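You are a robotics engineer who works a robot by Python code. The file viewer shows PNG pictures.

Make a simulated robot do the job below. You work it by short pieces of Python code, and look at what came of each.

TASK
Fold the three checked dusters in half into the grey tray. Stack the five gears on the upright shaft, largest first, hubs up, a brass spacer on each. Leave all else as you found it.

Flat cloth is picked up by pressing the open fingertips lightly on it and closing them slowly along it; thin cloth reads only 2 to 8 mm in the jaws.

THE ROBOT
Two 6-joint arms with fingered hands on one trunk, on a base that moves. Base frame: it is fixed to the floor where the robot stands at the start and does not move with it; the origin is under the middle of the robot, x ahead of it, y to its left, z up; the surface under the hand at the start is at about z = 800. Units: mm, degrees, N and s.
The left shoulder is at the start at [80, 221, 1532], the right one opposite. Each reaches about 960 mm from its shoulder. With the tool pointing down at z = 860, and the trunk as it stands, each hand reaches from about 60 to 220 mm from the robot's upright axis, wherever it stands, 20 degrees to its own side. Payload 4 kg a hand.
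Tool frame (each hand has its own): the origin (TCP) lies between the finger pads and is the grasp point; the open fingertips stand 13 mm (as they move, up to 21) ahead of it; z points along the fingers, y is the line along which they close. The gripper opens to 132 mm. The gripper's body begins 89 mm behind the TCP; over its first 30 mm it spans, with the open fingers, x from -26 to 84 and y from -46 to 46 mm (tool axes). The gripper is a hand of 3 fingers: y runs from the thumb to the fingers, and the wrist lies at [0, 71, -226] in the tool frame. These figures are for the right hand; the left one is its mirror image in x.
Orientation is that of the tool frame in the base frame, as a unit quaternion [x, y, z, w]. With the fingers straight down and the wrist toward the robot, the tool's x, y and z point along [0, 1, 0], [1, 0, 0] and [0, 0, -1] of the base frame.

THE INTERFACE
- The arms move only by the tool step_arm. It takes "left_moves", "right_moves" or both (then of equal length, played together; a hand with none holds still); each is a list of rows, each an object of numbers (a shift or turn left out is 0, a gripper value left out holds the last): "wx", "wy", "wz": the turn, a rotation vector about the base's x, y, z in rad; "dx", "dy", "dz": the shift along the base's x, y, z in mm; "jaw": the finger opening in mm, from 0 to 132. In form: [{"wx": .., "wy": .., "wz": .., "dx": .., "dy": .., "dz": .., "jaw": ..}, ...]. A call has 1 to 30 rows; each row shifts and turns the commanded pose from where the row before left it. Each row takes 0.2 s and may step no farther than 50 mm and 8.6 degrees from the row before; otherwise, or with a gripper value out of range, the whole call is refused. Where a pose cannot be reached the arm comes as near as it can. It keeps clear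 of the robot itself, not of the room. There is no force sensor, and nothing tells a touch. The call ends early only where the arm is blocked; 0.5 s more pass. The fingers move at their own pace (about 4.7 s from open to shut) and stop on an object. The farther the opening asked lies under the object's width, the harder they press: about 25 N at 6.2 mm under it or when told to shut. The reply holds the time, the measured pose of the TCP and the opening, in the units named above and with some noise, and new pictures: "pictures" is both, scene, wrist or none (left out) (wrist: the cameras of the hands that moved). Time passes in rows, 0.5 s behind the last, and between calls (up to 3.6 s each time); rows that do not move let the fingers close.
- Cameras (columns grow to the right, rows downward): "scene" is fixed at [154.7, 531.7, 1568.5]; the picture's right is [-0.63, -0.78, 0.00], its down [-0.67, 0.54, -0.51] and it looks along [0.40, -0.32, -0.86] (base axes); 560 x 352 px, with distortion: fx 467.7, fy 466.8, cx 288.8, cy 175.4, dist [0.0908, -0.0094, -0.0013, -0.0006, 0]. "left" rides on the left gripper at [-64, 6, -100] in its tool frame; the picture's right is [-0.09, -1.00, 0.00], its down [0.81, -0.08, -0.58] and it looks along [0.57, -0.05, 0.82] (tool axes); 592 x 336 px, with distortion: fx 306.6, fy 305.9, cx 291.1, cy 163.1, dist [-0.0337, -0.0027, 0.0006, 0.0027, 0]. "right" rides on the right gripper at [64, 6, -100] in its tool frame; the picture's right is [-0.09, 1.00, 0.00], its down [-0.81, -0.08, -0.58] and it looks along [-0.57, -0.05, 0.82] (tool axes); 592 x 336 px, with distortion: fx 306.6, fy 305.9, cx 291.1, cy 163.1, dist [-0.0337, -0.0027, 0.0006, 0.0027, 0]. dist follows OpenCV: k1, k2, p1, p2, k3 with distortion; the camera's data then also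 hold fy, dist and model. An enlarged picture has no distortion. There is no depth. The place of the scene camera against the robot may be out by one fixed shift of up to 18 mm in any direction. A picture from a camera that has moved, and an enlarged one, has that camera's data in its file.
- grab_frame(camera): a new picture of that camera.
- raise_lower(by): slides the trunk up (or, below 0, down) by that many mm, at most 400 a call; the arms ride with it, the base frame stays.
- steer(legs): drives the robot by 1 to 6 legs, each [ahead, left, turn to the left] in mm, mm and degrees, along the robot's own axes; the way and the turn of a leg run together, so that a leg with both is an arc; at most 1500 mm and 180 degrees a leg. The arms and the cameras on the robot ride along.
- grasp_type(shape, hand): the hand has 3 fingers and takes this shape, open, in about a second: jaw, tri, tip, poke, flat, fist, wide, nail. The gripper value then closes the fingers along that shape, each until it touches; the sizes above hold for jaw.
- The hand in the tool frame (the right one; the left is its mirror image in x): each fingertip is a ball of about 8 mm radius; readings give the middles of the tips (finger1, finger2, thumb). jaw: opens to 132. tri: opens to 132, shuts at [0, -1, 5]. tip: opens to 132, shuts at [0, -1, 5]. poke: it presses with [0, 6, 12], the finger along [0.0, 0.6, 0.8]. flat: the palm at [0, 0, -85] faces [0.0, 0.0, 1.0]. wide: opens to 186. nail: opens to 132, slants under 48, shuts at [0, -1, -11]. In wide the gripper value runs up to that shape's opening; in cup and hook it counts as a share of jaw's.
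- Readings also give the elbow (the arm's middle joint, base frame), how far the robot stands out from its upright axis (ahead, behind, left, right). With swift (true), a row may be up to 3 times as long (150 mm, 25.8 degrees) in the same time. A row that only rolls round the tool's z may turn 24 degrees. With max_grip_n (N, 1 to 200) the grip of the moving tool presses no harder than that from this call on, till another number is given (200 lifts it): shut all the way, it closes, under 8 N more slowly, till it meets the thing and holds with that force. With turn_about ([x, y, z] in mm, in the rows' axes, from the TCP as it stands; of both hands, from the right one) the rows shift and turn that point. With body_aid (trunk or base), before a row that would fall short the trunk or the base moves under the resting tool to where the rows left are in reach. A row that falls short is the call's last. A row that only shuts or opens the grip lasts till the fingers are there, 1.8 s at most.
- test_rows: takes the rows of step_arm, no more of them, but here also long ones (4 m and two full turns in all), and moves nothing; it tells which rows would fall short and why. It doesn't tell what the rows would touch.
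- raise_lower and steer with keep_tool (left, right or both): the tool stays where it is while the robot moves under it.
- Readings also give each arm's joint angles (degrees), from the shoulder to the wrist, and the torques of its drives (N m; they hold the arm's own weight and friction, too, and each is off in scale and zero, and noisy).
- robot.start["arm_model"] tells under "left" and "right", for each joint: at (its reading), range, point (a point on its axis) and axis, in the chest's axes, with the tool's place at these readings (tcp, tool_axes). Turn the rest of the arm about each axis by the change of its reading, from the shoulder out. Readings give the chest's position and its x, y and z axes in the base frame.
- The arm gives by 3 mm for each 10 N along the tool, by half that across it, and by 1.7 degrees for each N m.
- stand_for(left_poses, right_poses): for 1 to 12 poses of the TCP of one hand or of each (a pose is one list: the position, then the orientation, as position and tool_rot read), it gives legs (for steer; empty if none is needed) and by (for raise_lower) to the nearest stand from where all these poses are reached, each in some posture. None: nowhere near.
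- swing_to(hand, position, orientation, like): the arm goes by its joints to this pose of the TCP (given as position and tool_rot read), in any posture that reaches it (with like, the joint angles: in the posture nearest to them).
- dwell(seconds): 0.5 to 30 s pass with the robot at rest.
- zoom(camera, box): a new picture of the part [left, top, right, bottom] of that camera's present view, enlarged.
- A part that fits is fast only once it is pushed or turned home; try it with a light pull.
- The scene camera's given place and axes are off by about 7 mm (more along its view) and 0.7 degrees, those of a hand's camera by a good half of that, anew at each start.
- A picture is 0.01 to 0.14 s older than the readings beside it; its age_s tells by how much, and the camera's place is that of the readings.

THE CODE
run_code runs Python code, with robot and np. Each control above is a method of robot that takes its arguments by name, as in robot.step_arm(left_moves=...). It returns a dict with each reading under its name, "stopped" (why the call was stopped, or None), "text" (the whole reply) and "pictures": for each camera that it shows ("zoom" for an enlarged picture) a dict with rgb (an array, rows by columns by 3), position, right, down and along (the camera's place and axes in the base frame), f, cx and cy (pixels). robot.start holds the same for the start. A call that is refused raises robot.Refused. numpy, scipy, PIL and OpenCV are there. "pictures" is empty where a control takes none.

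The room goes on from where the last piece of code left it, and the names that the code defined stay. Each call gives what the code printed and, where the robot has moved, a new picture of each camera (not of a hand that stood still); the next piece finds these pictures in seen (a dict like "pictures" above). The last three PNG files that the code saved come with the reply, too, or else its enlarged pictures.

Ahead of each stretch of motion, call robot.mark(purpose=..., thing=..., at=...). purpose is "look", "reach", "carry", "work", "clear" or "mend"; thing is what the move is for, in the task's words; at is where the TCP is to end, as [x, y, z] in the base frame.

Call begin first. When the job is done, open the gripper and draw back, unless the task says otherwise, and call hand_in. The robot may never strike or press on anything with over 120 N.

Request:
begin()

```text
The code runs in /workdir/runs/start0.
t: 0.0
left_position: [584.4, 92.1, 901.4]
left_tool_rot: [0.707, 0.707, 0.0, 0.0]
left_grip_width: 131.9
left_shape: jaw
left_fingertips: [[-12.3, 73.4, 5.1], [12.2, 73.8, 4.6], [0.1, -74.5, 4.2]]
left_joint angles: [-12.7, 40.5, 0.0, 31.5, 8.6, -110.9, 12.9]
left_joint torques: [-0.66, 18.55, -0.36, 6.74, 0.29, -0.45, 0.07]
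left_elbow: [346.0, 161.0, 1271.0]
right_position: [561.5, -77.9, 902.1]
right_tool_rot: [0.706, 0.708, -0.001, -0.001]
right_grip_width: 131.9
right_shape: jaw
right_fingertips: [[12.2, 74.4, 5.4], [-12.3, 73.8, 4.7], [-0.7, -75.2, 4.1]]
right_joint angles: [-14.6, 34.1, 0.0, 43.0, 10.3, -115.7, 15.7]
right_joint torques: [-0.23, 13.97, -0.5, 6.12, 0.01, -0.57, 0.03]
right_elbow: [314.0, -160.0, 1243.0]
trunk travel left (down, up): [-785.0, 55.0]
robot x, y, heading: [0.8, 0.4, 0.3]
stands out: [720.0, 290.0, 310.0, 310.0]
chest position: [5.2, 0.1, 1531.9]
chest axes: [[1.0, 0.0, -0.0034], [0.0, 1.0, 0.0], [0.0034, 0.0, 1.0]]
at 0 s; pictures: scene, right, left
```

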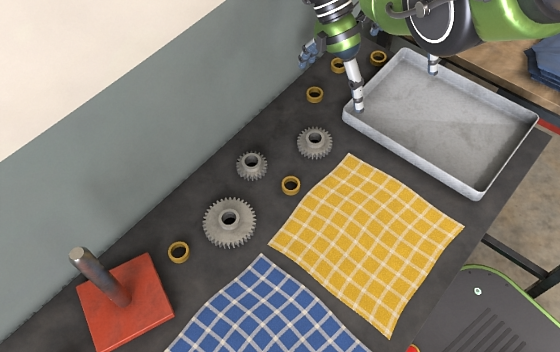

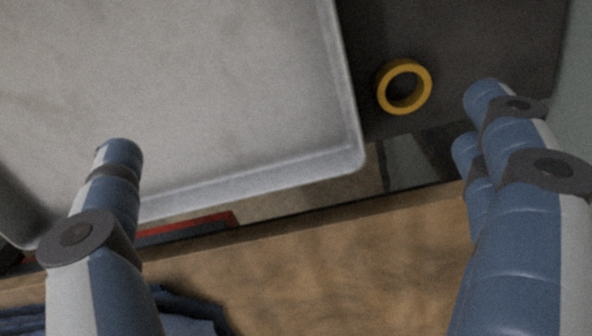

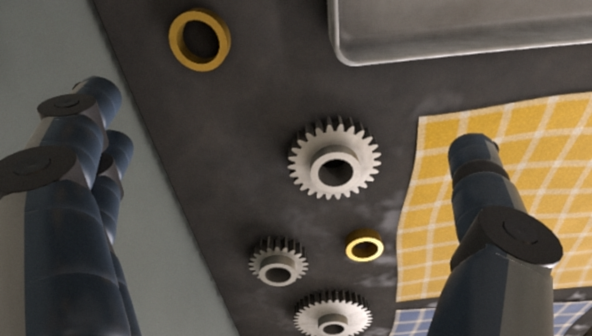

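```python
import cv2, json
from PIL import Image
print(robot.start.keys())
for k,v in robot.start['pictures'].items():
    print(k,{a:b for a,b in v.items() if a!='rgb'})
print(robot.start['arm_model'])
print(robot.start['text'])
def save(p,name,s=1):
    im=Image.fromarray(p['rgb'] if isinstance(p,dict) else p)
    if s!=1: im=im.resize((int(im.width*s),int(im.height*s)),Image.LANCZOS)
    im.save(name)
z=robot.zoom(camera='scene',box=[0,0,560,352])
print({a:b for a,b in z['pictures']['zoom'].items() if a!='rgb'}, z['pictures']['zoom']['rgb'].shape)
save(robot.start['pictures']['scene'],'s.png',2.5)
save(robot.start['pictures']['left'],'l.png',2)
save(robot.start['pictures']['right'],'r.png',2)
```

```text
dict_keys(['stopped', 'text', 't', 'left_position', 'left_tool_rot', 'left_grip_width', 'left_shape', 'left_fingertips', 'left_joint angles', 'left_joint torques', 'left_elbow', 'right_position', 'right_tool_rot', 'right_grip_width', 'right_shape', 'right_fingertips', 'right_joint angles', 'right_joint torques', 'right_elbow', 'trunk travel left (down, up)', 'robot x, y, heading', 'stands out', 'chest position', 'chest axes', 'pictures', 'arm_model'])
scene {'position': array([ 154.7,  531.7, 1568.5]), 'right': array([-0.6254, -0.7803,  0.    ]), 'down': array([-0.6691,  0.5363, -0.5145]), 'along': array([ 0.4014, -0.3217, -0.8575]), 'f': 467.7, 'cx': 288.8, 'cy': 175.4, 'fy': 466.8, 'dist': array([ 0.0908, -0.0094, -0.0013, -0.0006,  0.    ]), 'model': 'radial', 'age_s': 0.124}
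right {'position': array([ 567.2,  -12.8, 1002.3]), 'right': array([ 9.958e-01, -9.110e-02, -7.000e-04]), 'down': array([-0.0742, -0.8149,  0.5749]), 'along': array([-0.0529, -0.5725, -0.8182]), 'f': 306.6, 'cx': 291.1, 'cy': 163.1, 'fy': 305.9, 'dist': array([-0.0337, -0.0027,  0.0006,  0.0027,  0.    ]), 'model': 'radial', 'age_s': 0.052}
left {'position': array([ 591.1,   26.7, 1000.8]), 'right': array([-9.957e-01, -9.220e-02, -2.000e-04]), 'down': array([-0.0755,  0.8143,  0.5755]), 'along': array([-0.053 ,  0.573 , -0.8178]), 'f': 306.6, 'cx': 291.1, 'cy': 163.1, 'fy': 305.9, 'dist': array([-0.0337, -0.0027,  0.0006,  0.0027,  0.    ]), 'model': 'radial', 'age_s': 0.049}
{'left': {'at': [-12.71, 40.48, 0.0, 31.46, 8.65, -110.86, 12.91], 'range': [[-107.0, 107.0], [-66.0, 124.0], [0.0, 0.0], [2.0, 147.0], [-164.0, 164.0], [-115.0, 115.0], [-172.0, 172.0]], 'point': [[74.4, 220.8, 104.0], [74.8, 220.8, 0.4], [146.3, 204.7, -84.9], [341.3, 160.9, -259.3], [431.5, 140.6, -329.0], [647.5, 91.9, -400.3], [602.8, 91.9, -454.3]], 'axis': [[-0.0034, 0.0, 1.0], [-0.22, -0.9755, -0.0008], [0.0, 0.0, 0.0], [-0.22, -0.9755, -0.0008], [-0.9285, 0.2092, 0.3068], [-0.1726, -0.9747, 0.1423], [0.6379, -0.0005, 0.7701]], 'slides': [False, False, False, False, False, False, False], 'tcp': [578.2, 92.0, -626.4], 'tool_axes': [[0.0005, 1.0, 0.0003], [1.0, -0.0005, 0.0063], [0.0063, 0.0003, -1.0]]}, 'right': {'at': [-14.61, 34.15, 0.0, 43.0, 10.28, -115.74, 15.75], 'range': [[-107.0, 107.0], [-66.0, 124.0], [0.0, 0.0], [2.0, 147.0], [-164.0, 164.0], [-115.0, 115.0], [-172.0, 172.0]], 'point': [[74.4, -220.9, 104.0], [74.8, -220.9, 0.4], [136.2, -205.0, -92.5], [309.8, -159.9, -287.8], [405.1, -135.1, -348.9], [624.7, -77.9, -399.8], [580.0, -78.0, -453.7]], 'axis': [[0.0034, 0.0, -1.0], [0.2522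, -0.9677, 0.0008], [0.0, 0.0, 0.0], [0.2522, -0.9677, 0.0008], [0.9442, 0.2459, -0.2192], [0.2103, -0.9621, -0.1734], [-0.6385, -0.0009, -0.7696]], 'slides': [False, False, False, False, False, False, False], 'tcp': [555.3, -78.0, -625.8], 'tool_axes': [[-0.0015, 1.0, 0.0001], [1.0, 0.0015, 0.0056], [0.0056, 0.0001, -1.0]]}}
t: 0.0
left_position: [584.4, 92.1, 901.4]
left_tool_rot: [0.707, 0.707, 0.0, 0.0]
left_grip_width: 131.9
left_shape: jaw
left_fingertips: [[-12.3, 73.4, 5.1], [12.2, 73.8, 4.6], [0.1, -74.5, 4.2]]
left_joint angles: [-12.7, 40.5, 0.0, 31.5, 8.6, -110.9, 12.9]
left_joint torques: [-0.66, 18.55, -0.36, 6.74, 0.29, -0.45, 0.07]
left_elbow: [346.0, 161.0, 1271.0]
right_position: [561.5, -77.9, 902.1]
right_tool_rot: [0.706, 0.708, -0.001, -0.001]
right_grip_width: 131.9
right_shape: jaw
right_fingertips: [[12.2, 74.4, 5.4], [-12.3, 73.8, 4.7], [-0.7, -75.2, 4.1]]
right_joint angles: [-14.6, 34.1, 0.0, 43.0, 10.3, -115.7, 15.7]
right_joint torques: [-0.23, 13.97, -0.5, 6.12, 0.01, -0.57, 0.03]
right_elbow: [314.0, -160.0, 1243.0]
trunk travel left (down, up): [-785.0, 55.0]
robot x, y, heading: [0.8, 0.4, 0.3]
stands out: [720.0, 290.0, 310.0, 310.0]
chest position: [5.2, 0.1, 1531.9]
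chest axes: [[1.0, 0.0, -0.0034], [0.0, 1.0, 0.0], [0.0034, 0.0, 1.0]]
{'position': array([ 154.7,  531.7, 1568.5]), 'right': array([-0.6254, -0.7803,  0.    ]), 'down': array([-0.6691,  0.5363, -0.5145]), 'along': array([ 0.4014, -0.3217, -0.8575]), 'f': 469.9, 'cx': 284.5, 'cy': 174.0, 'age_s': 0.124} (350, 560, 3)
at 0 s; pictures: s.png, l.png, r.png
```

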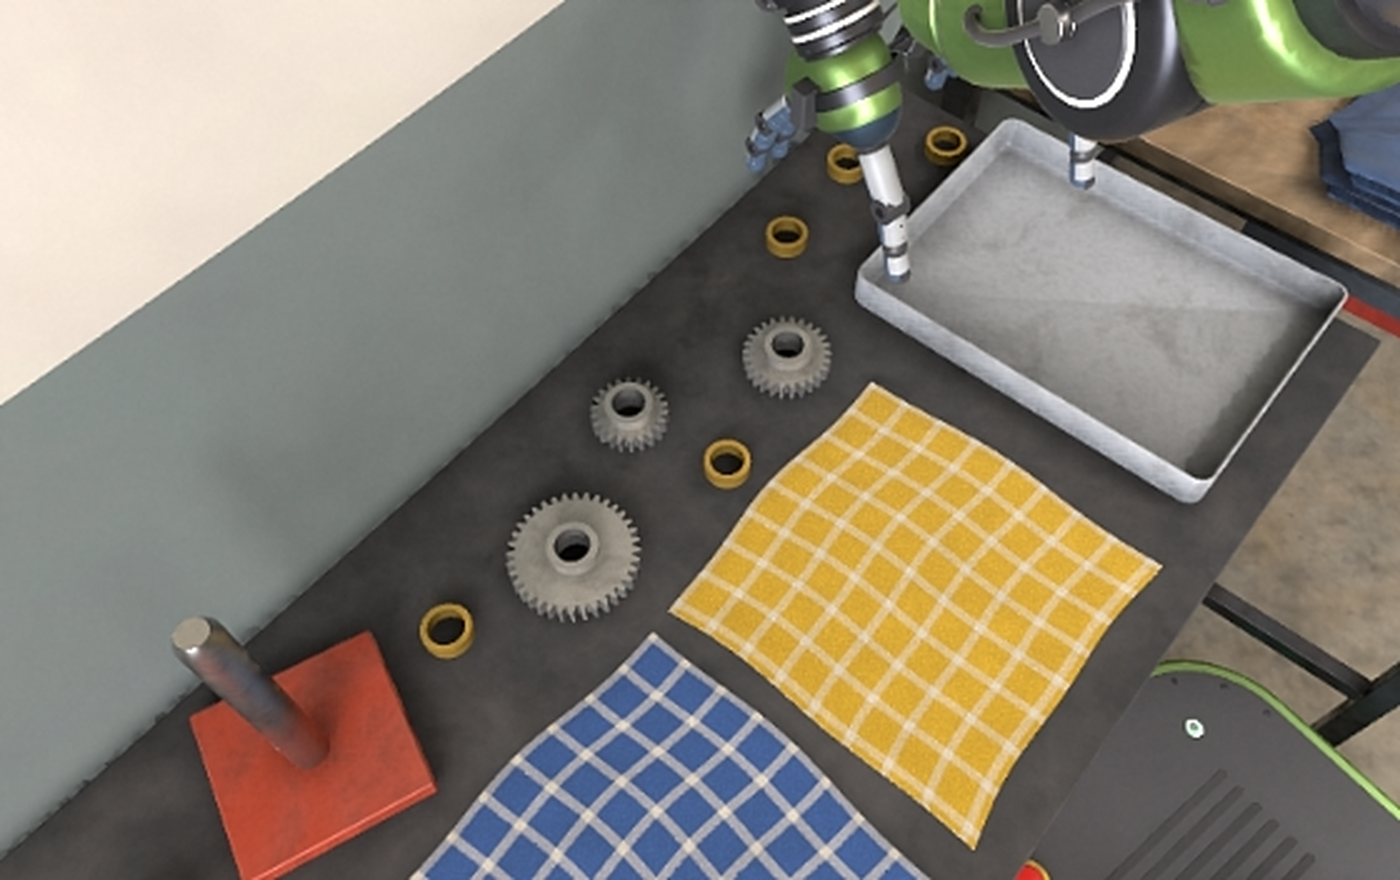

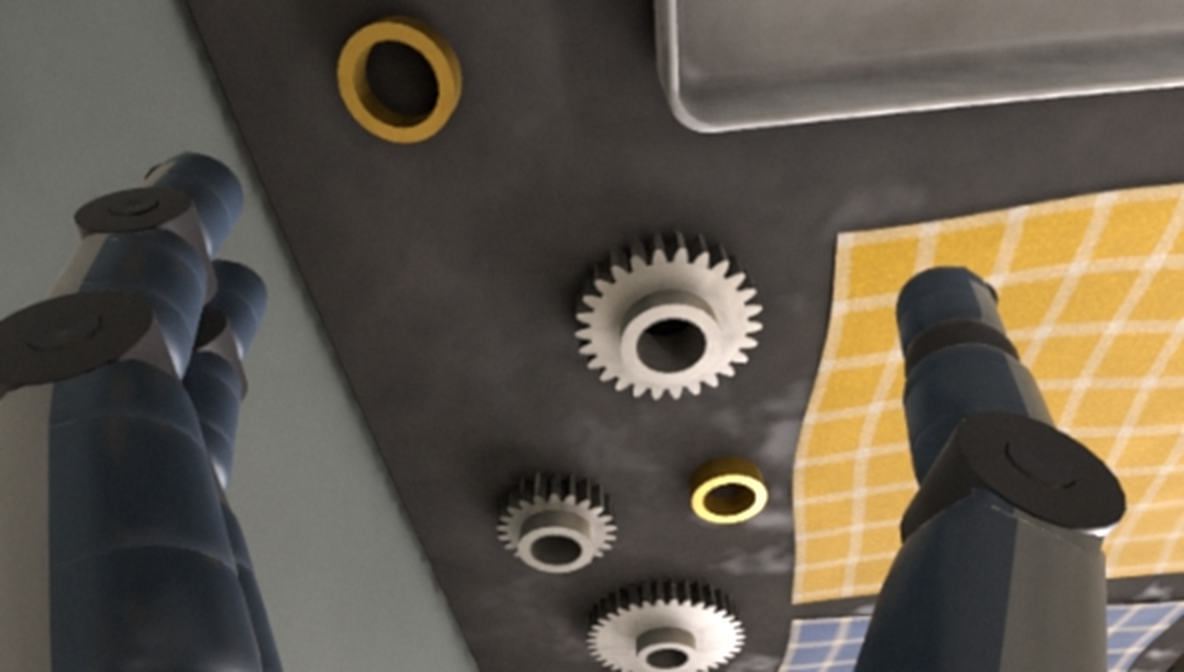

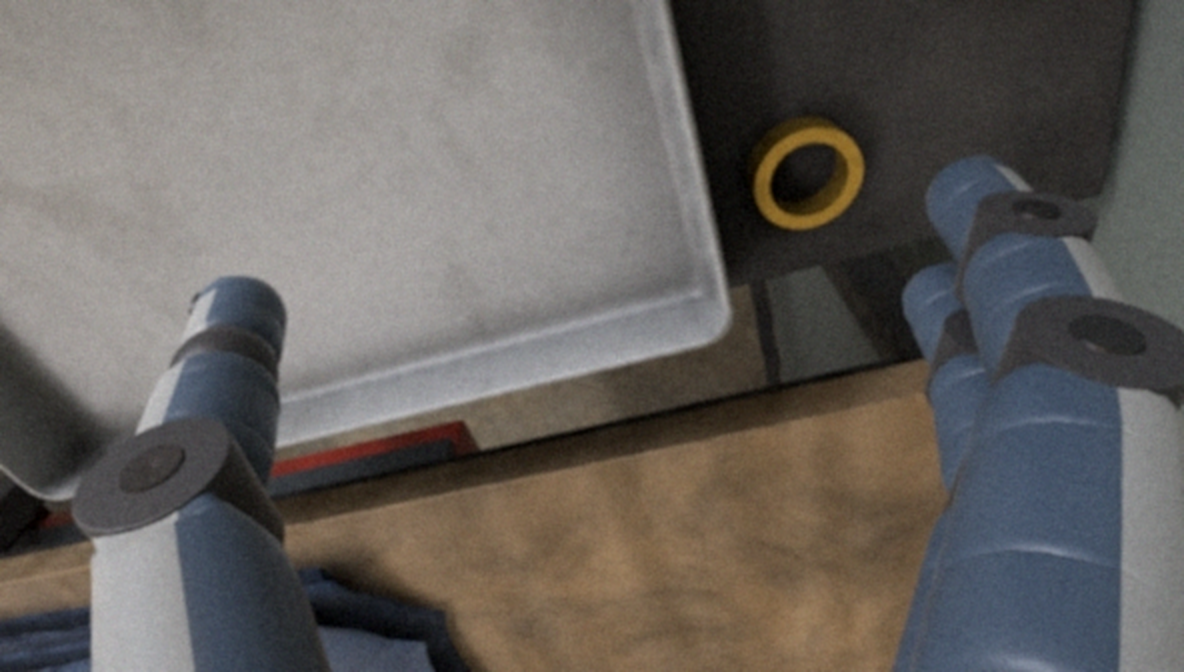

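```python
from scipy.spatial.transform import Rotation as Rot
def camK(p):
    return np.array([[p['f'],0,p['cx']],[0,p.get('fy',p['f']),p['cy']],[0,0,1.]]), np.array(p.get('dist',np.zeros(5)),float)
def camR(p): return np.array([p['right'],p['down'],p['along']],float)
def proj(p,P):
    P=np.atleast_2d(np.array(P,float)); K,D=camK(p)
    Q=(P-p['position'])@camR(p).T
    x=Q[:,0]/Q[:,2]; y=Q[:,1]/Q[:,2]; r2=x*x+y*y
    k1,k2,p1,p2,k3=D
    s=1+k1*r2+k2*r2*r2+k3*r2**3
    xd=x*s+2*p1*x*y+p2*(r2+2*x*x); yd=y*s+p1*(r2+2*y*y)+2*p2*x*y
    uv=np.stack([K[0,0]*xd+K[0,2],K[1,1]*yd+K[1,2]],1)
    uv[(Q[:,2]<1)|(r2>2.5)]=-1e4
    return uv
def ray(p,uv):
    K,D=camK(p)
    n=cv2.undistortPoints(np.array(uv,float).reshape(-1,1,2),K,D).reshape(-1,2)
    d=np.c_[n,np.ones(len(n))]@camR(p)
    return d/np.linalg.norm(d,axis=1,keepdims=True)
def back(p,uv,z):
    d=ray(p,uv); t=(z-p['position'][2])/d[:,2]
    return p['position']+d*t[:,None]
def tri(obs):
    A=np.zeros((3,3));b=np.zeros(3)
    for p,uv in obs:
        d=ray(p,uv)[0]; M=np.eye(3)-np.outer(d,d); A+=M; b+=M@p['position']
    X=np.linalg.solve(A,b)
    return X,[np.round(proj(p,X)[0]-uv,1) for p,uv in obs]
def ortho(p,z,xr,yr,s=1.5,grid=50,name=None):
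    # up = +x, left = +y
    xs=np.arange(xr[1],xr[0],-1/s); ys=np.arange(yr[1],yr[0],-1/s)
    X,Y=np.meshgrid(xs,ys,indexing='ij')
    uv=proj(p,np.c_[X.ravel(),Y.ravel(),np.full(X.size,z)]).astype(np.float32)
    im=cv2.remap(p['rgb'],uv[:,0].reshape(X.shape),uv[:,1].reshape(X.shape),cv2.INTER_CUBIC)
    im=np.ascontiguousarray(im)
    if grid:
        ov=im.copy()
        for x in np.arange(np.ceil(xr[0]/grid)*grid,xr[1],grid):
            r=int(round((xr[1]-x)*s)); cv2.line(ov,(0,r),(im.shape[1],r),(0,255,255),1)
        for y in np.arange(np.ceil(yr[0]/grid)*grid,yr[1],grid):
            c=int(round((yr[1]-y)*s)); cv2.line(ov,(c,0),(c,im.shape[0]),(0,255,255),1)
        im=cv2.addWeighted(im,.75,ov,.25,0)
        for x in np.arange(np.ceil(xr[0]/grid)*grid,xr[1],grid):
            cv2.putText(im,str(int(x)),(2,int((xr[1]-x)*s)-2),0,.4,(0,255,0),1)
        for y in np.arange(np.ceil(yr[0]/grid)*grid,yr[1],grid):
            cv2.putText(im,str(int(y)),(int((yr[1]-y)*s)+2,12),0,.4,(0,255,0),1)
    if name: save(im,name)
    return im
S0,L0,R0=[robot.start['pictures'][k] for k in ('scene','left','right')]
ortho(S0,800,(150,850),(-300,800),1.3,name='o.png')
ortho(L0,800,(350,800),(-50,600),1.5,name='ol.png')
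print(tri([(S0,(872/2.5,383/2.5)),(L0,(838/2,233/2))]))
print(tri([(S0,(670/2.5,610/2.5)),(L0,(792/2,603/2))]))
print(tri([(S0,(787/2.5,346/2.5)),(L0,(671/2,344/2))]))
print(tri([(S0,(787/2.5,232/2.5)),(L0,(395/2,82/2))]))
print(tri([(S0,(946/2.5,141/2.5)),(R0,(809/2,178/2))]))
```

```text
(array([484.65788615, 118.22254963, 794.4210227 ]), [array([-1.4, -0.1]), array([ 3.5, -1.9])])
(array([430.94219479, 360.48545947, 796.46953502]), [array([-1.4, -0.5]), array([ 2. , -0.9])])
(array([543.20518443, 158.28660558, 817.53359902]), [array([-1.4, -0.5]), array([ 3.5, -1.8])])
(array([640.46949376,  75.56539764, 806.27917881]), [array([-1.4, -1. ]), array([ 5.6, -2.3])])
(array([630.66474161, -97.90899831, 808.49622924]), [array([-2.2, -0.5]), array([-6.8,  4.3])])
at 0 s; pictures: o.png, ol.png
```

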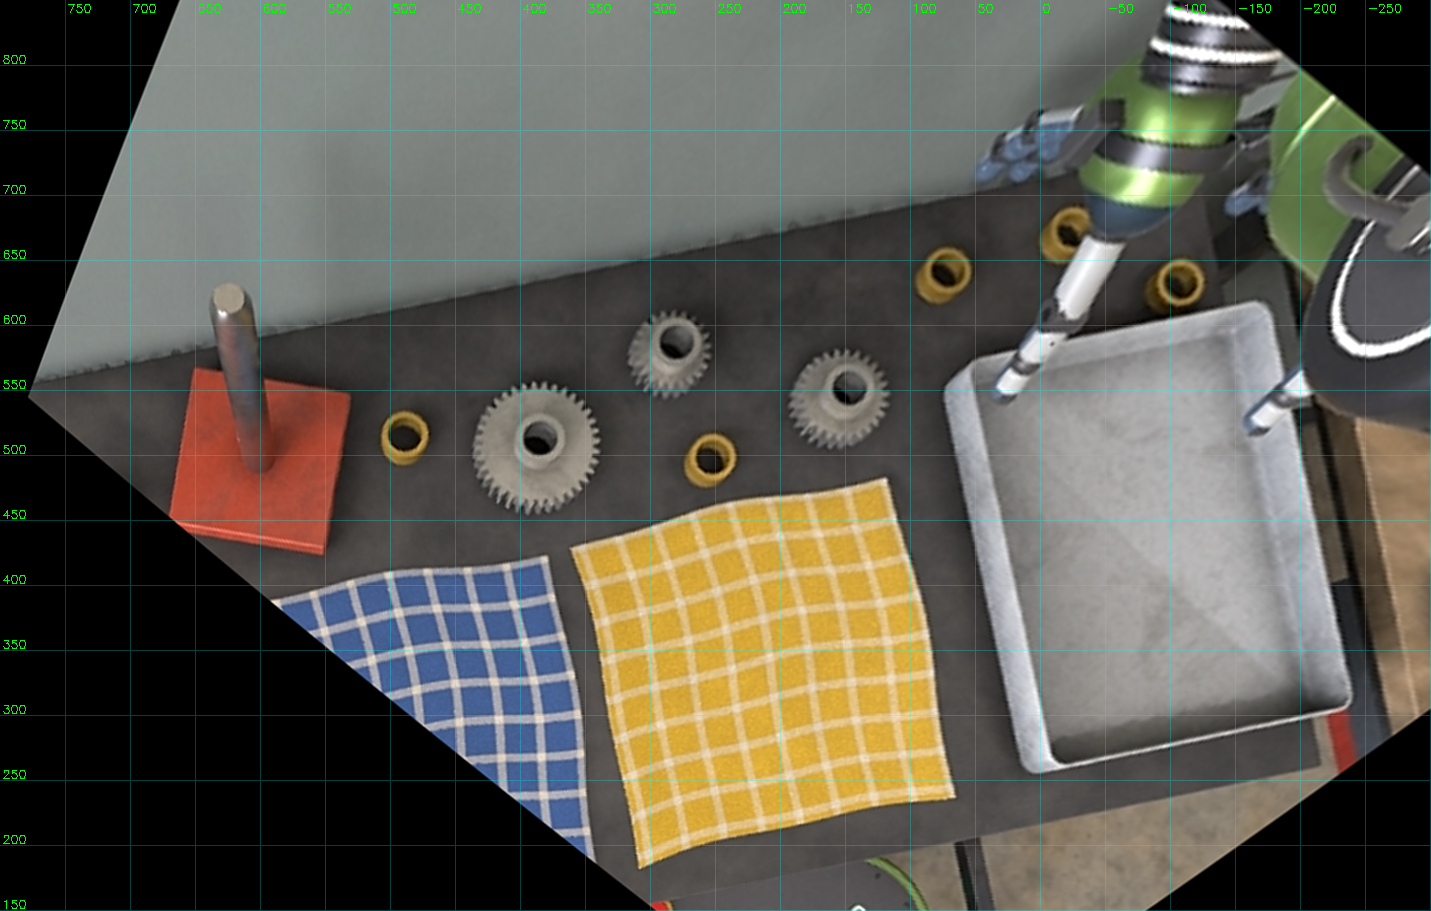

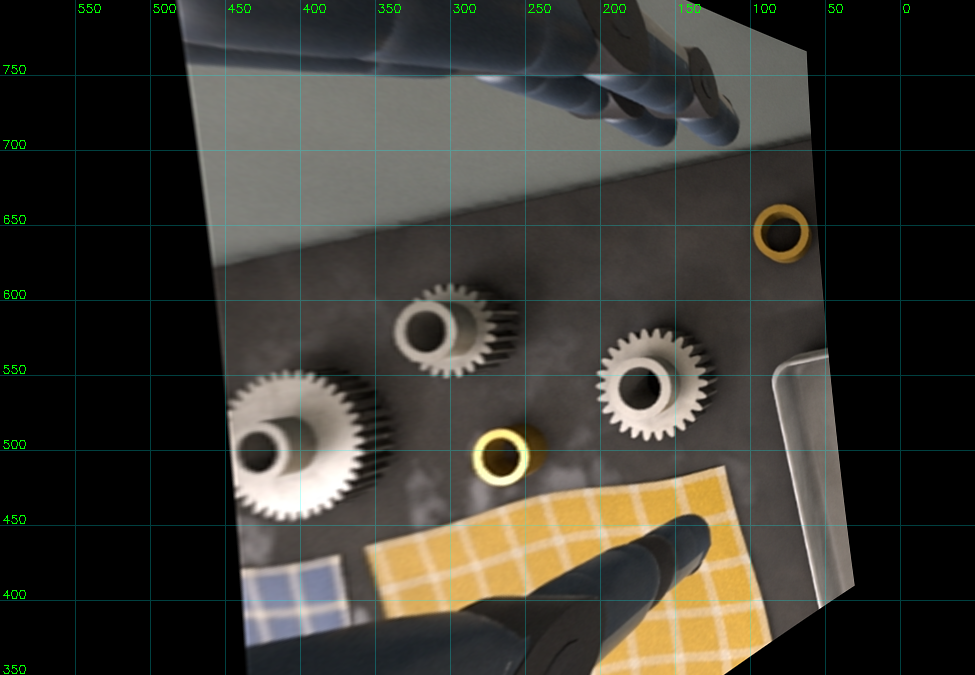

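```python
def zoom(cam,box,name=None,s=1):
    p=robot.zoom(camera=cam,box=[int(round(b)) for b in box])['pictures']['zoom']
    if name: save(p,name,s)
    return p
Z1=zoom('scene',[50,230,200,352],'z1.png',2)
Z2=zoom('scene',[190,110,350,260],'z2.png',2)
Z3=zoom('scene',[380,180,560,352],'z3.png',2)
for z in (Z1,Z2,Z3): print({a:b for a,b in z.items() if a!='rgb'}, z['rgb'].shape)
```

```text
{'position': array([ 154.7,  531.7, 1568.5]), 'right': array([-0.6254, -0.7803,  0.    ]), 'down': array([-0.6691,  0.5363, -0.5145]), 'along': array([ 0.4014, -0.3217, -0.8575]), 'f': 1354.3, 'cx': 744.3, 'cy': -155.3, 'age_s': 0.124} (350, 560, 3)
{'position': array([ 154.7,  531.7, 1568.5]), 'right': array([-0.6254, -0.7803,  0.    ]), 'down': array([-0.6691,  0.5363, -0.5145]), 'along': array([ 0.4014, -0.3217, -0.8575]), 'f': 1091.9, 'cx': 323.3, 'cy': 152.5, 'age_s': 0.124} (350, 560, 3)
{'position': array([ 154.7,  531.7, 1568.5]), 'right': array([-0.6254, -0.7803,  0.    ]), 'down': array([-0.6691,  0.5363, -0.5145]), 'along': array([ 0.4014, -0.3217, -0.8575]), 'f': 963.1, 'cx': -23.4, 'cy': -9.6, 'age_s': 0.124} (350, 560, 3)
at 0 s; pictures: z1.png, z2.png, z3.png
```

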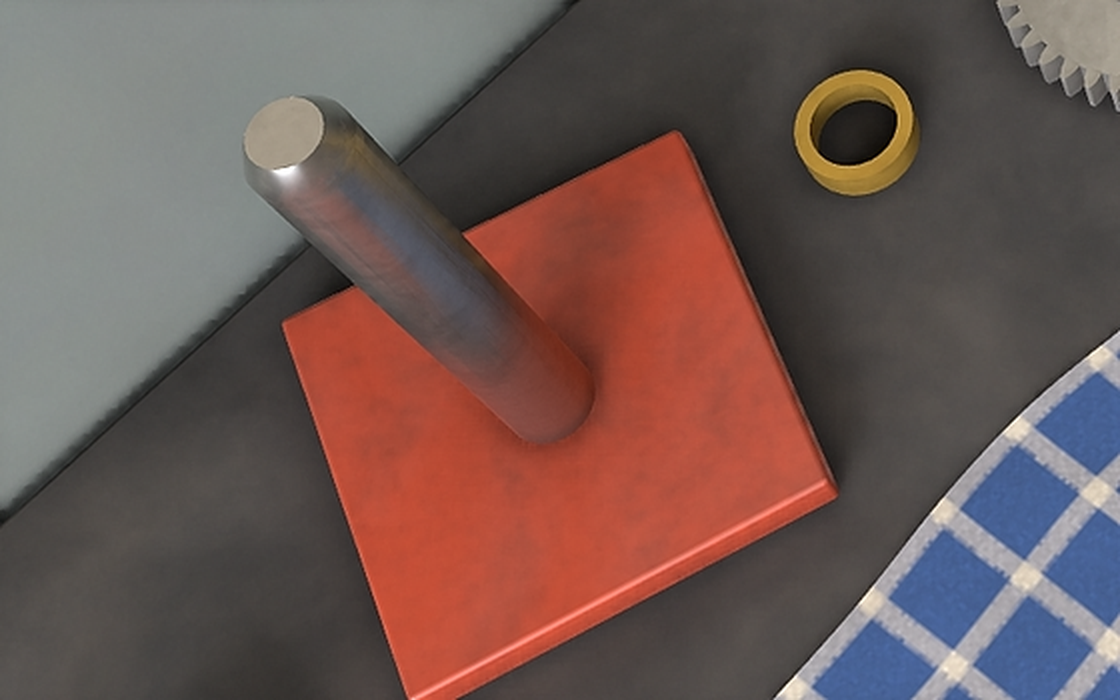

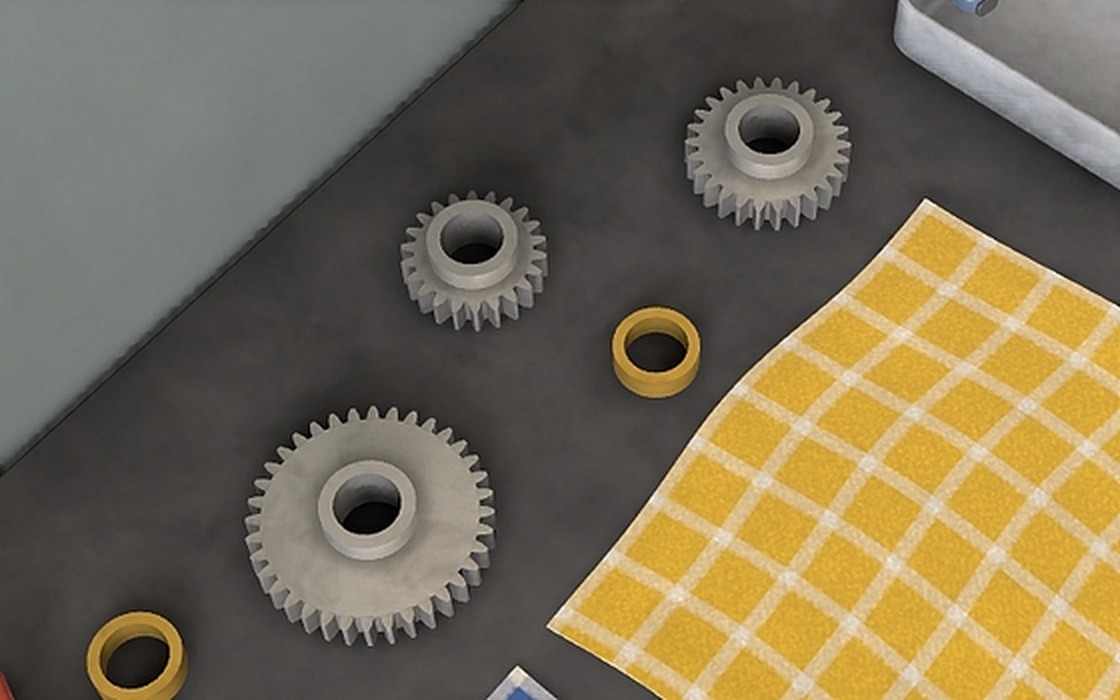

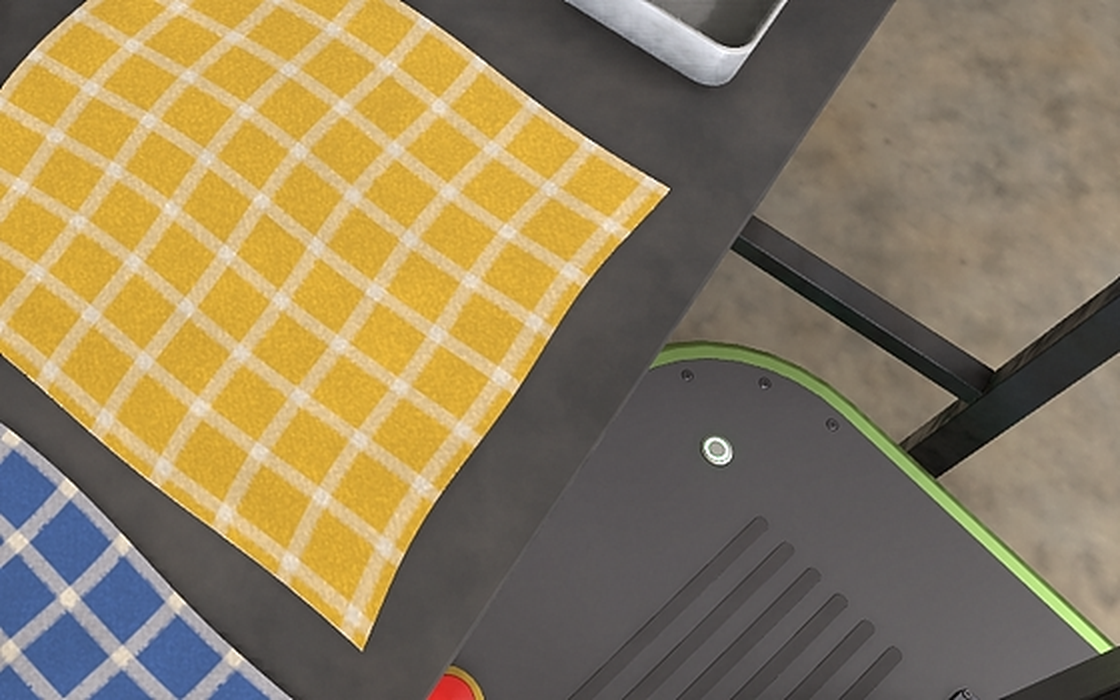

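```python
from scipy.optimize import least_squares
AM=robot.start['arm_model']
JI=[0,1,3,4,5,6]
def fk(side,q,allpts=False):
    m=AM[side]; R=np.eye(3); t=np.zeros(3); pts=[]
    for i in range(7):
        p=np.array(m['point'][i]); pts.append(R@p+t)
        a=np.array(m['axis'][i]); n=np.linalg.norm(a)
        if n<.5: continue
        Ri=Rot.from_rotvec(a/n*np.radians(q[i]-m['at'][i])).as_matrix()
        t=t+R@(p-Ri@p); R=R@Ri
    T=np.array(m['tool_axes']).T
    P=R@np.array(m['tcp'])+t
    return (P,R@T,pts) if allpts else (P,R@T)
def ik_all(side,P,Rm):
    # analytic-ish: wrist centre, then wrist angles (chest frame)
    m=AM[side]; T=np.array(m['tool_axes']).T
    w_t=T.T@(np.array(m['point'][5])-np.array(m['tcp']))
    W=P+Rm@w_t
    sh=np.array(m['point'][1]); el=np.array(m['point'][3]); w0=np.array(m['point'][5])
    L1=np.linalg.norm(el-sh); L2=np.linalg.norm(w0-el)
    def pitch(v): return np.arctan2(v[2],np.hypot(v[0],v[1]))
    d=W-sh; D=np.linalg.norm(d)
    if D>L1+L2-1 or D<60: return []
    yaw=np.degrees(np.arctan2(d[1],d[0])); yaw0=np.degrees(np.arctan2((w0-sh)[1],(w0-sh)[0]))
    q=np.array(m['at'],float)
    q[0]+= (yaw-yaw0)*(1 if side=='left' else -1)
    a1=np.arccos(np.clip((L1**2+D*D-L2**2)/(2*L1*D),-1,1)); a2=np.arccos(np.clip((L2**2+D*D-L1**2)/(2*L2*D),-1,1))
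    p1=pitch(d)-a1; p2=pitch(d)+a2
    q[1]+=np.degrees(p1-pitch(el-sh)); q[3]+=np.degrees((p2-p1)-(pitch(w0-el)-pitch(el-sh)))
    _,R3=fk(side,q); R3=R3@T.T
    G=R3.T@Rm@T.T
    a,b,c=[np.array(m['axis'][i])/np.linalg.norm(m['axis'][i]) for i in (4,5,6)]
    # G = Ra(t4) Rb(t5) Rc(t6)
    g=G@c; out=[]
    A=a@c-(a@b)*(b@c); B=a@np.cross(b,c); C=a@g-(a@b)*(b@c)
    r=np.hypot(A,B)
    if abs(C)>r: C=np.sign(C)*r
    for s in (1,-1):
        t5=np.arctan2(B,A)+s*np.arccos(C/r)
        Rb=Rot.from_rotvec(b*t5).as_matrix(); u=Rb@c
        up=u-a*(a@u); gp=g-a*(a@g); t4=np.arctan2(a@np.cross(up,gp),up@gp)
        Ra=Rot.from_rotvec(a*t4).as_matrix()
        t6=Rot.from_matrix((Ra@Rb).T@G).as_rotvec()@c
        qq=q.copy(); qq[4:]+=np.degrees([t4,t5,t6]); qq[4:]=(qq[4:]+180)%360-180
        out.append(qq)
    return out
def margin(side,q):
    r=np.array(AM[side]['range']); mm=np.minimum(q-r[:,0],r[:,1]-q); return mm[JI].min()
def Rz(d): return Rot.from_euler('z',d,degrees=True).as_matrix()
RD=np.array([[0,1,0],[1,0,0],[0,0,-1.]]).T
def tool(yaw,tilt=0,roll=0):
    # tool y points along heading 'yaw' (deg, base frame); tilt about tool x, roll about tool y
    return Rz(yaw)@RD@Rot.from_euler('XY',[tilt,roll],degrees=True).as_matrix()
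def ik(side,P,Rm,base,zc,branch=-1):
    Rb=Rz(base[2]); c=np.array([base[0],base[1],zc])+Rb@np.array([4.4,0,0])
    sol=ik_all(side,Rb.T@(np.array(P,float)-c),Rb.T@Rm)
    sol=[q for q in sol if branch==0 or np.sign(q[5])==branch]
    if not sol: return None
    return max(sol,key=lambda q:margin(side,q))
print(ik('left',[584.4,92.1,901.4],tool(0),(0.8,.4,0),1531.9), ik('right',[561.5,-77.9,902.1],tool(0),(0.8,.4,0),1531.9))
# bench frame
wa=back(S0,[(0,343.5),(300,74)],797); print(wa)
fe=back(Z3,[(895/2,0),(428/2,700/2)],797); print(fe)
print('leg',back(Z3,[(920/2,470/2)],0), back(Z3,[(920/2,470/2)],100))
for h in (200,250,300): print('base',h,back(Z3,[(650/2,358/2),(820/2,395/2),(1110/2,640/2)],h))
for z in (810,): print('shaft base',back(Z1,[(553/2,404/2)],z))
for z in (940,960,980,1000): print('top',z,back(Z1,[(284/2,132/2)],z))
```

```text
[ -12.67698249   42.64091894    0.           26.52596591    8.59619466
 -108.46922992   12.48628951] [ -14.5156143    35.21581373    0.           40.3497456    10.23191183
 -114.49407087   15.47132423]
[[557.18702769 775.27877195 797.        ]
 [703.71561556  60.07196268 797.        ]]
[[234.24991747 -92.45178608 797.        ]
 [152.79964198 301.04580993 797.        ]]
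leg [[  23.85465368 -384.38907334    0.        ]] [[  32.1967223  -325.98364947  100.        ]]
base 200 [[ 217.73054576 -180.86201089  200.        ]
 [ 120.89794233 -256.37211009  200.        ]
 [-114.31324943 -271.70370883  200.        ]]
base 250 [[ 215.42763945 -154.82759324  250.        ]
 [ 122.13294626 -227.57882876  250.        ]
 [-104.48448621 -242.35026678  250.        ]]
base 300 [[ 213.12473314 -128.7931756   300.        ]
 [ 123.3679502  -198.78554743  300.        ]
 [ -94.65572298 -212.99682473  300.        ]]
shaft base [[491.39797402 599.9103831  810.        ]]
top 940 [[535.3092456  607.09981085 940.        ]]
top 960 [[523.1975751  604.70045331 960.        ]]
top 980 [[511.08590459 602.30109576 980.        ]]
top 1000 [[ 498.97423409  599.90173822 1000.        ]]
at 0 s; pictures: none, as the robot has not moved
```

```python
TH=11.6
RB=Rz(TH)
def B2W(p): return RB@np.array(p,float)
def W2B(p): return np.array(p,float)@RB
np.set_printoptions(precision=1,suppress=True,linewidth=160)
ZT=zoom('scene',[335,40,550,205],'z1.png',2.4)
ZY=zoom('scene',[260,145,470,345],'z2.png',2.4)
ZB=zoom('scene',[160,245,380,352],'z3.png',2.4)
print(tri([(S0,(862/2.5,280/2.5)),(L0,(685/2,123/2))]))
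print(tri([(S0,(1010/2.5,119/2.5)),(R0,(722/2,335/2))]))
print(tri([(S0,(1347/2.5,291/2.5)),(R0,(45/2,497/2))]))
for h in (830,840): print(W2B(back(S0,np.array([(858,283),(1012,119),(1347,291),(1199,486)])/2.5,h)))
print(W2B(back(S0,np.array([(872,383),(670,610),(975,848),(1161,567),(654,632)])/2.5,797)))
print(W2B(back(S0,np.array([(573,544),(629,402),(787,346)])/2.5,820)))
print(W2B(back(S0,np.array([(447,626),(727,459),(787,232),(846,158),(946,141)])/2.5,809)))
print(W2B([491,600,1010]))
```

```text
(array([553.1,  73.8, 823.6]), [array([-2.4, -0.4]), array([ 7.5, -4.7])])
(array([ 607.3, -156.8,  812.5]), [array([-0.8,  0.5]), array([-0.7,  2.4])])
(array([ 301.5, -209.2,  826.9]), [array([-0.3,  0.3]), array([0. , 0.9])])
[[ 550.4  -32.   830. ]
 [ 554.4 -261.4  830. ]
 [ 253.3 -263.5  830. ]
 [ 255.7  -36.8  830. ]]
[[ 546.5  -24.9  840. ]
 [ 550.4 -251.2  840. ]
 [ 253.3 -253.3  840. ]
 [ 255.8  -29.7  840. ]]
[[495.5  18.4 797. ]
 [491.9 265.9 797. ]
 [239.4 263.6 797. ]
 [244.5  16.1 797. ]
 [489.7 285.4 797. ]]
[[570.6 278.5 820. ]
 [620.3 164.4 820. ]
 [560.1  46.6 820. ]]
[[ 598.6  375.5  809. ]
 [ 535.1  150.6  809. ]
 [ 637.2  -52.6  809. ]
 [ 649.3 -151.9  809. ]
 [ 593.1 -223.9  809. ]]
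[ 601.6  489.  1010. ]
at 0 s; pictures: z1.png, z2.png, z3.png
```

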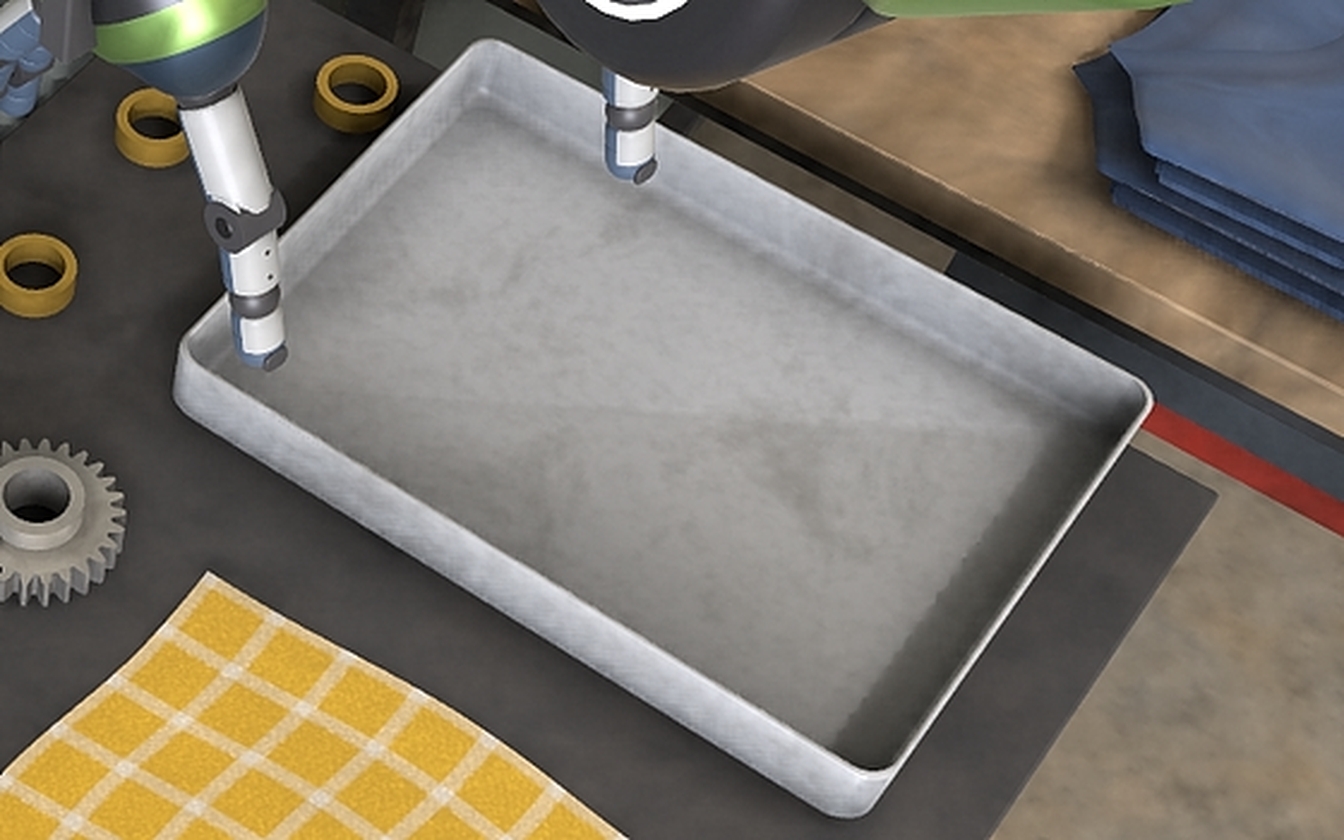

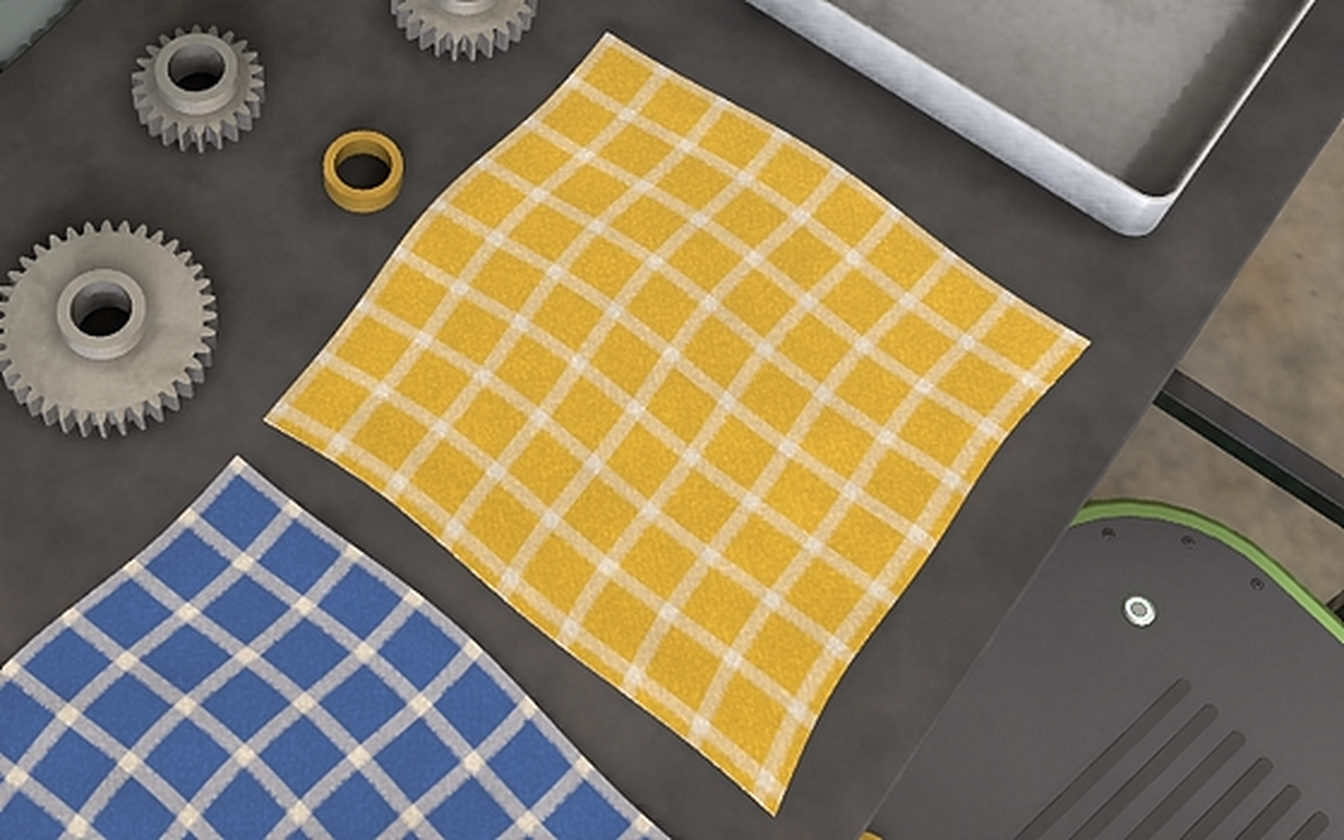

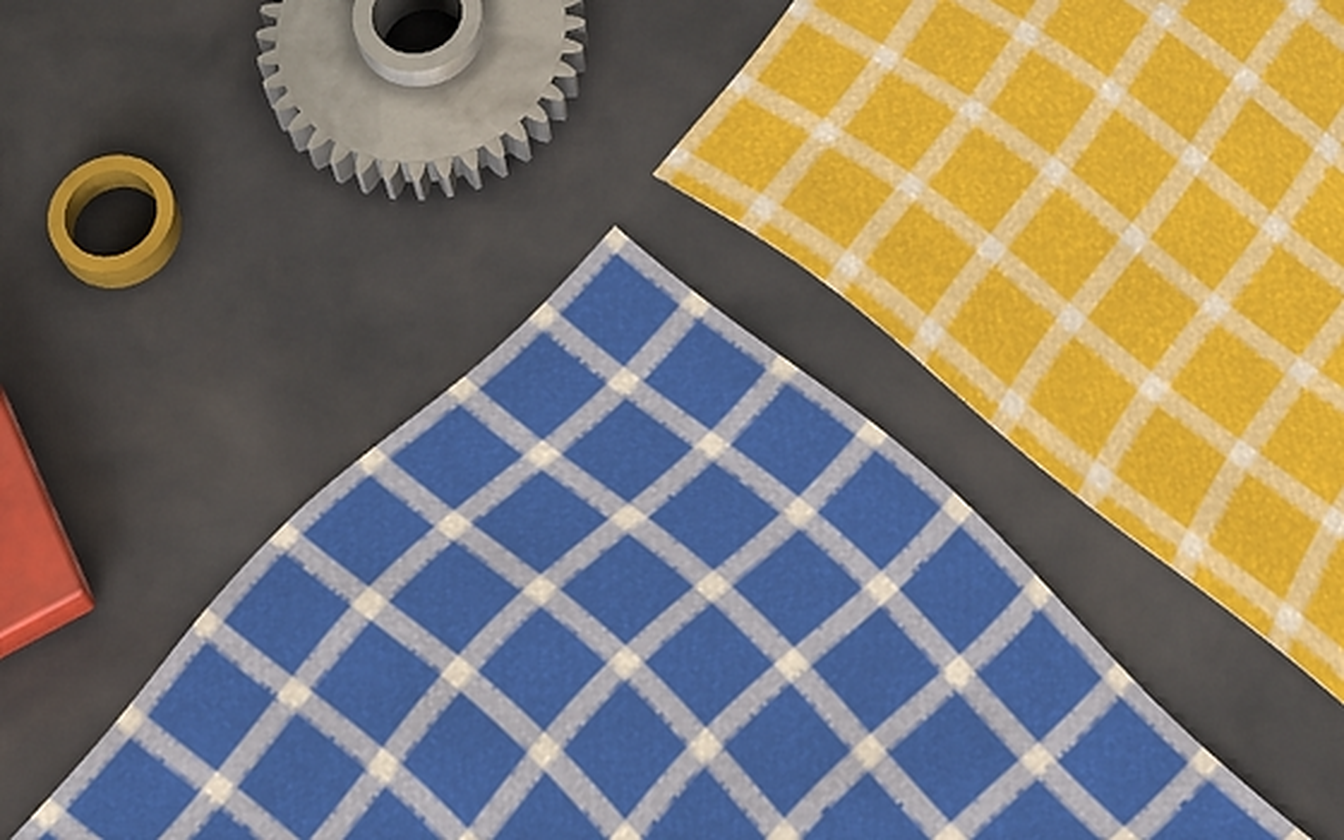

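```python
def bbase(u,v,h=0): 
    p=B2W([u,v,0]); return (p[0],p[1],TH+h)
def segd(a,b,c,d):
    t=np.linspace(0,1,15)[:,None]
    A=a+(b-a)*t; C=c+(d-c)*t
    return np.linalg.norm(A[:,None]-C[None],axis=2).min()
def armpts(side,q):
    P,R,pts=fk(side,q,True); return [pts[1],pts[3],pts[5],pts[6],P+R@np.array([0,0,-110]),P]
def armgap(ql,qr):
    a=armpts('left',ql); b=armpts('right',qr)
    return min(segd(a[i],a[i+1],b[j],b[j+1]) for i in range(4) for j in range(4))
for far in ('left','right'):
  for zc in (1380,1450):
    base=bbase(-70,20)
    print(far,zc)
    for (uc,v,z,t) in [(368,141,810,0),(368,141,990,0),(401,-90,990,0),(401,-205,825,0)]:
        s=85 if far=='left' else -85
        ql=ik('left',B2W([uc+s,v,z]),tool(TH+90),base,zc); qr=ik('right',B2W([uc-s,v,z]),tool(TH-90),base,zc)
        print('  ',ql,qr, None if ql is None or qr is None else round(armgap(ql,qr)))
```

```text
left 1380
   [ -3.8   9.6   0.   89.6  40.1 -94.8  98.9] [-44.8   0.5   0.  100.6  28.7 -72.8 133.2] 117
   [  -3.8   17.8    0.   110.    45.5 -115.9  118.9] [-44.8  10.    0.  121.2  27.7 -99.5 147.3] 83
   [-28.6  31.1   0.   88.3  34.7 -96.3 129.9] [  -7.5   -0.3    0.   134.1   46.3 -118.1  126. ] 156
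   [-38.2  39.5   0.   45.6  34.8 -62.7 118.2] [  13.7   -9.8    0.   113.7   41.4 -109.5   88.8] 170
left 1450
   [ -3.8  10.2   0.   77.2  40.  -85.7  91.3] [-44.8   0.7   0.   88.7  31.  -62.7 126.9] 134
   [  -3.8   13.1    0.   103.8   42.4 -108.1  110.8] [-44.8   4.6   0.  114.7  27.3 -89.  141.9] 96
   [-28.6  27.6   0.   81.9  34.5 -88.1 124.2] [  -7.5   -6.6    0.   127.1   42.3 -108.6  115.9] 165
   None [  13.7  -10.1    0.   102.3   39.4 -100.5   81. ] None
right 1380
   [ -6.1 -16.3   0.  116.8  39.9 -94.3 101.5] [-31.5  21.9   0.   72.3  34.9 -74.  117.8] 170
   [  -6.1   -5.3    0.   139.5   47.1 -119.1  125.6] [-31.5  27.8   0.   93.8  33.6 -96.8 133.2] 160
   [ -40.3   12.2    0.   118.1   30.  -100.4  143.9] [  -4.9   22.2    0.   103.1   44.3 -113.6  117.7] 88
   [-50.7  16.    0.   83.4  26.  -68.7 138. ] [   8.9   15.7    0.    83.8   40.7 -103.1   89.5] 82
right 1450
   [ -6.1 -16.    0.  104.9  39.9 -85.3  94.1] [-31.5  23.9   0.   57.5  37.9 -63.6 109.6] 170
   [  -6.1  -11.9    0.   132.1   42.6 -109.2  114.7] [-31.5  24.    0.   87.5  33.4 -88.4 127.6] 169
   [-40.3   7.    0.  111.8  29.5 -90.3 138.2] [  -4.9   17.9    0.    96.9   41.8 -105.9  110.1] 102
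   [-50.7  16.6   0.   71.   28.8 -58.1 131.8] [  8.9  16.2   0.   71.4  39.5 -94.   81.8] 105
at 0 s; pictures: none, as the robot has not moved
```

```python
ST=dict(robot.start)
def upd(r):
    for k,v in r.items():
        if k!='pictures': ST[k]=v
    return r
def cur(side): return np.array(ST[side+'_position'],float), Rot.from_quat(ST[side+'_tool_rot']).as_matrix()
def row(P0,R0,P1,R1,jaw=None):
    d=np.array(P1)-P0; w=Rot.from_matrix(R1@R0.T).as_rotvec()
    r=dict(dx=float(d[0]),dy=float(d[1]),dz=float(d[2]),wx=float(w[0]),wy=float(w[1]),wz=float(w[2]))
    if jaw is not None: r['jaw']=float(jaw)
    return r
def testto(Ls,Rs):
    kw={}
    for side,W in (('left',Ls),('right',Rs)):
        if W is None: continue
        P,R=cur(side); rows=[]
        for P1,R1 in W: rows.append(row(P,R,P1,R1)); P,R=np.array(P1),R1
        kw[side+'_moves']=rows
    return robot.test_rows(**kw)
for v in (-140,0,60,141):
    PL=B2W([453,v,900]);PR=B2W([283,v,900])
    r=testto([(PL,tool(TH+90))],[(PR,tool(TH-90))])
    ql=ik('left',PL,tool(TH+90),(0,0,0),1532); qr=ik('right',PR,tool(TH-90),(0,0,0),1532)
    print(v,ql,qr,None if ql is None or qr is None else armgap(ql,qr)); print(r['text'])
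print(r.keys())
```

```text
-140 [-27.6   7.1   0.   82.4  33.2 -65.8 121.8] [-16.6 -19.9   0.  109.2  40.  -86.4  93.5] 170.1073714086054
right hand would fall short: row 1 (row 1: joint 5 at its end (1 is at the shoulder); short by 254.0 mm and 78.0 degrees; another posture of the arm reaches the last pose; with body_aid the robot looks for a place from which the rows are in reach)
left fingertips at the last pose, as now bent (base frame): [[467.0, 29.0, 897.0], [443.0, 24.0, 897.0], [485.0, -119.0, 897.0]]
right fingertips at the last pose, as now bent (base frame): [[330.0, -151.0, 896.0], [307.0, -155.0, 896.0], [289.0, -7.0, 897.0]]
0 [ -9.8  -4.    0.   95.2  37.8 -77.5 107.6] [-44.5 -12.8   0.  103.5  35.1 -70.2 116.9] 165.76466894927216
right hand would fall short: row 1 (row 1: joint 5 at its end (1 is at the shoulder); short by 312.0 mm and 78.0 degrees; another posture of the arm reaches the last pose; with body_aid the robot looks for a place from which the rows are in reach)
left fingertips at the last pose, as now bent (base frame): [[439.0, 166.0, 897.0], [415.0, 161.0, 897.0], [457.0, 18.0, 897.0]]
right fingertips at the last pose, as now bent (base frame): [[302.0, -13.0, 896.0], [279.0, -18.0, 896.0], [261.0, 130.0, 897.0]]
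60 [ -0.3  -6.7   0.   97.8  39.3 -83.4 100. ] [-53.2  -7.3   0.   98.4  32.  -65.8 125. ] 146.39729981321813
right hand would fall short: row 1 (row 1: joint 5 at its end (1 is at the shoulder); short by 351.0 mm and 78.0 degrees; another posture of the arm reaches the last pose; with body_aid the robot looks for a place from which the rows are in reach)
left fingertips at the last pose, as now bent (base frame): [[427.0, 225.0, 897.0], [403.0, 220.0, 897.0], [445.0, 77.0, 897.0]]
right fingertips at the last pose, as now bent (base frame): [[290.0, 45.0, 896.0], [267.0, 41.0, 896.0], [249.0, 189.0, 897.0]]
141 [ 13.5  -7.7   0.   98.9  40.  -92.3  89.4] [-62.1   1.7   0.   88.9  28.1 -60.9 133.3] 114.67949474812802
left hand would fall short: row 1 (row 1: joint 5 at its end (1 is at the shoulder); short by 188.0 mm and 88.0 degrees; another posture of the arm reaches the last pose; with body_aid the robot looks for a place from which the rows are in reach)
right hand would fall short: row 1 (row 1: joint 5 at its end (1 is at the shoulder); short by 411.0 mm and 78.0 degrees; another posture of the arm reaches the last pose; with body_aid the robot looks for a place from which the rows are in reach)
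left fingertips at the last pose, as now bent (base frame): [[410.0, 304.0, 897.0], [387.0, 299.0, 897.0], [428.0, 156.0, 897.0]]
right fingertips at the last pose, as now bent (base frame): [[274.0, 125.0, 896.0], [250.0, 120.0, 896.0], [232.0, 268.0, 897.0]]
dict_keys(['stopped', 'text', 'left hand would fall short', 'right hand would fall short', 'left fingertips at the last pose, as now bent (base frame)', 'right fingertips at the last pose, as now bent (base frame)', 'pictures'])
at 0 s; pictures: scene
```

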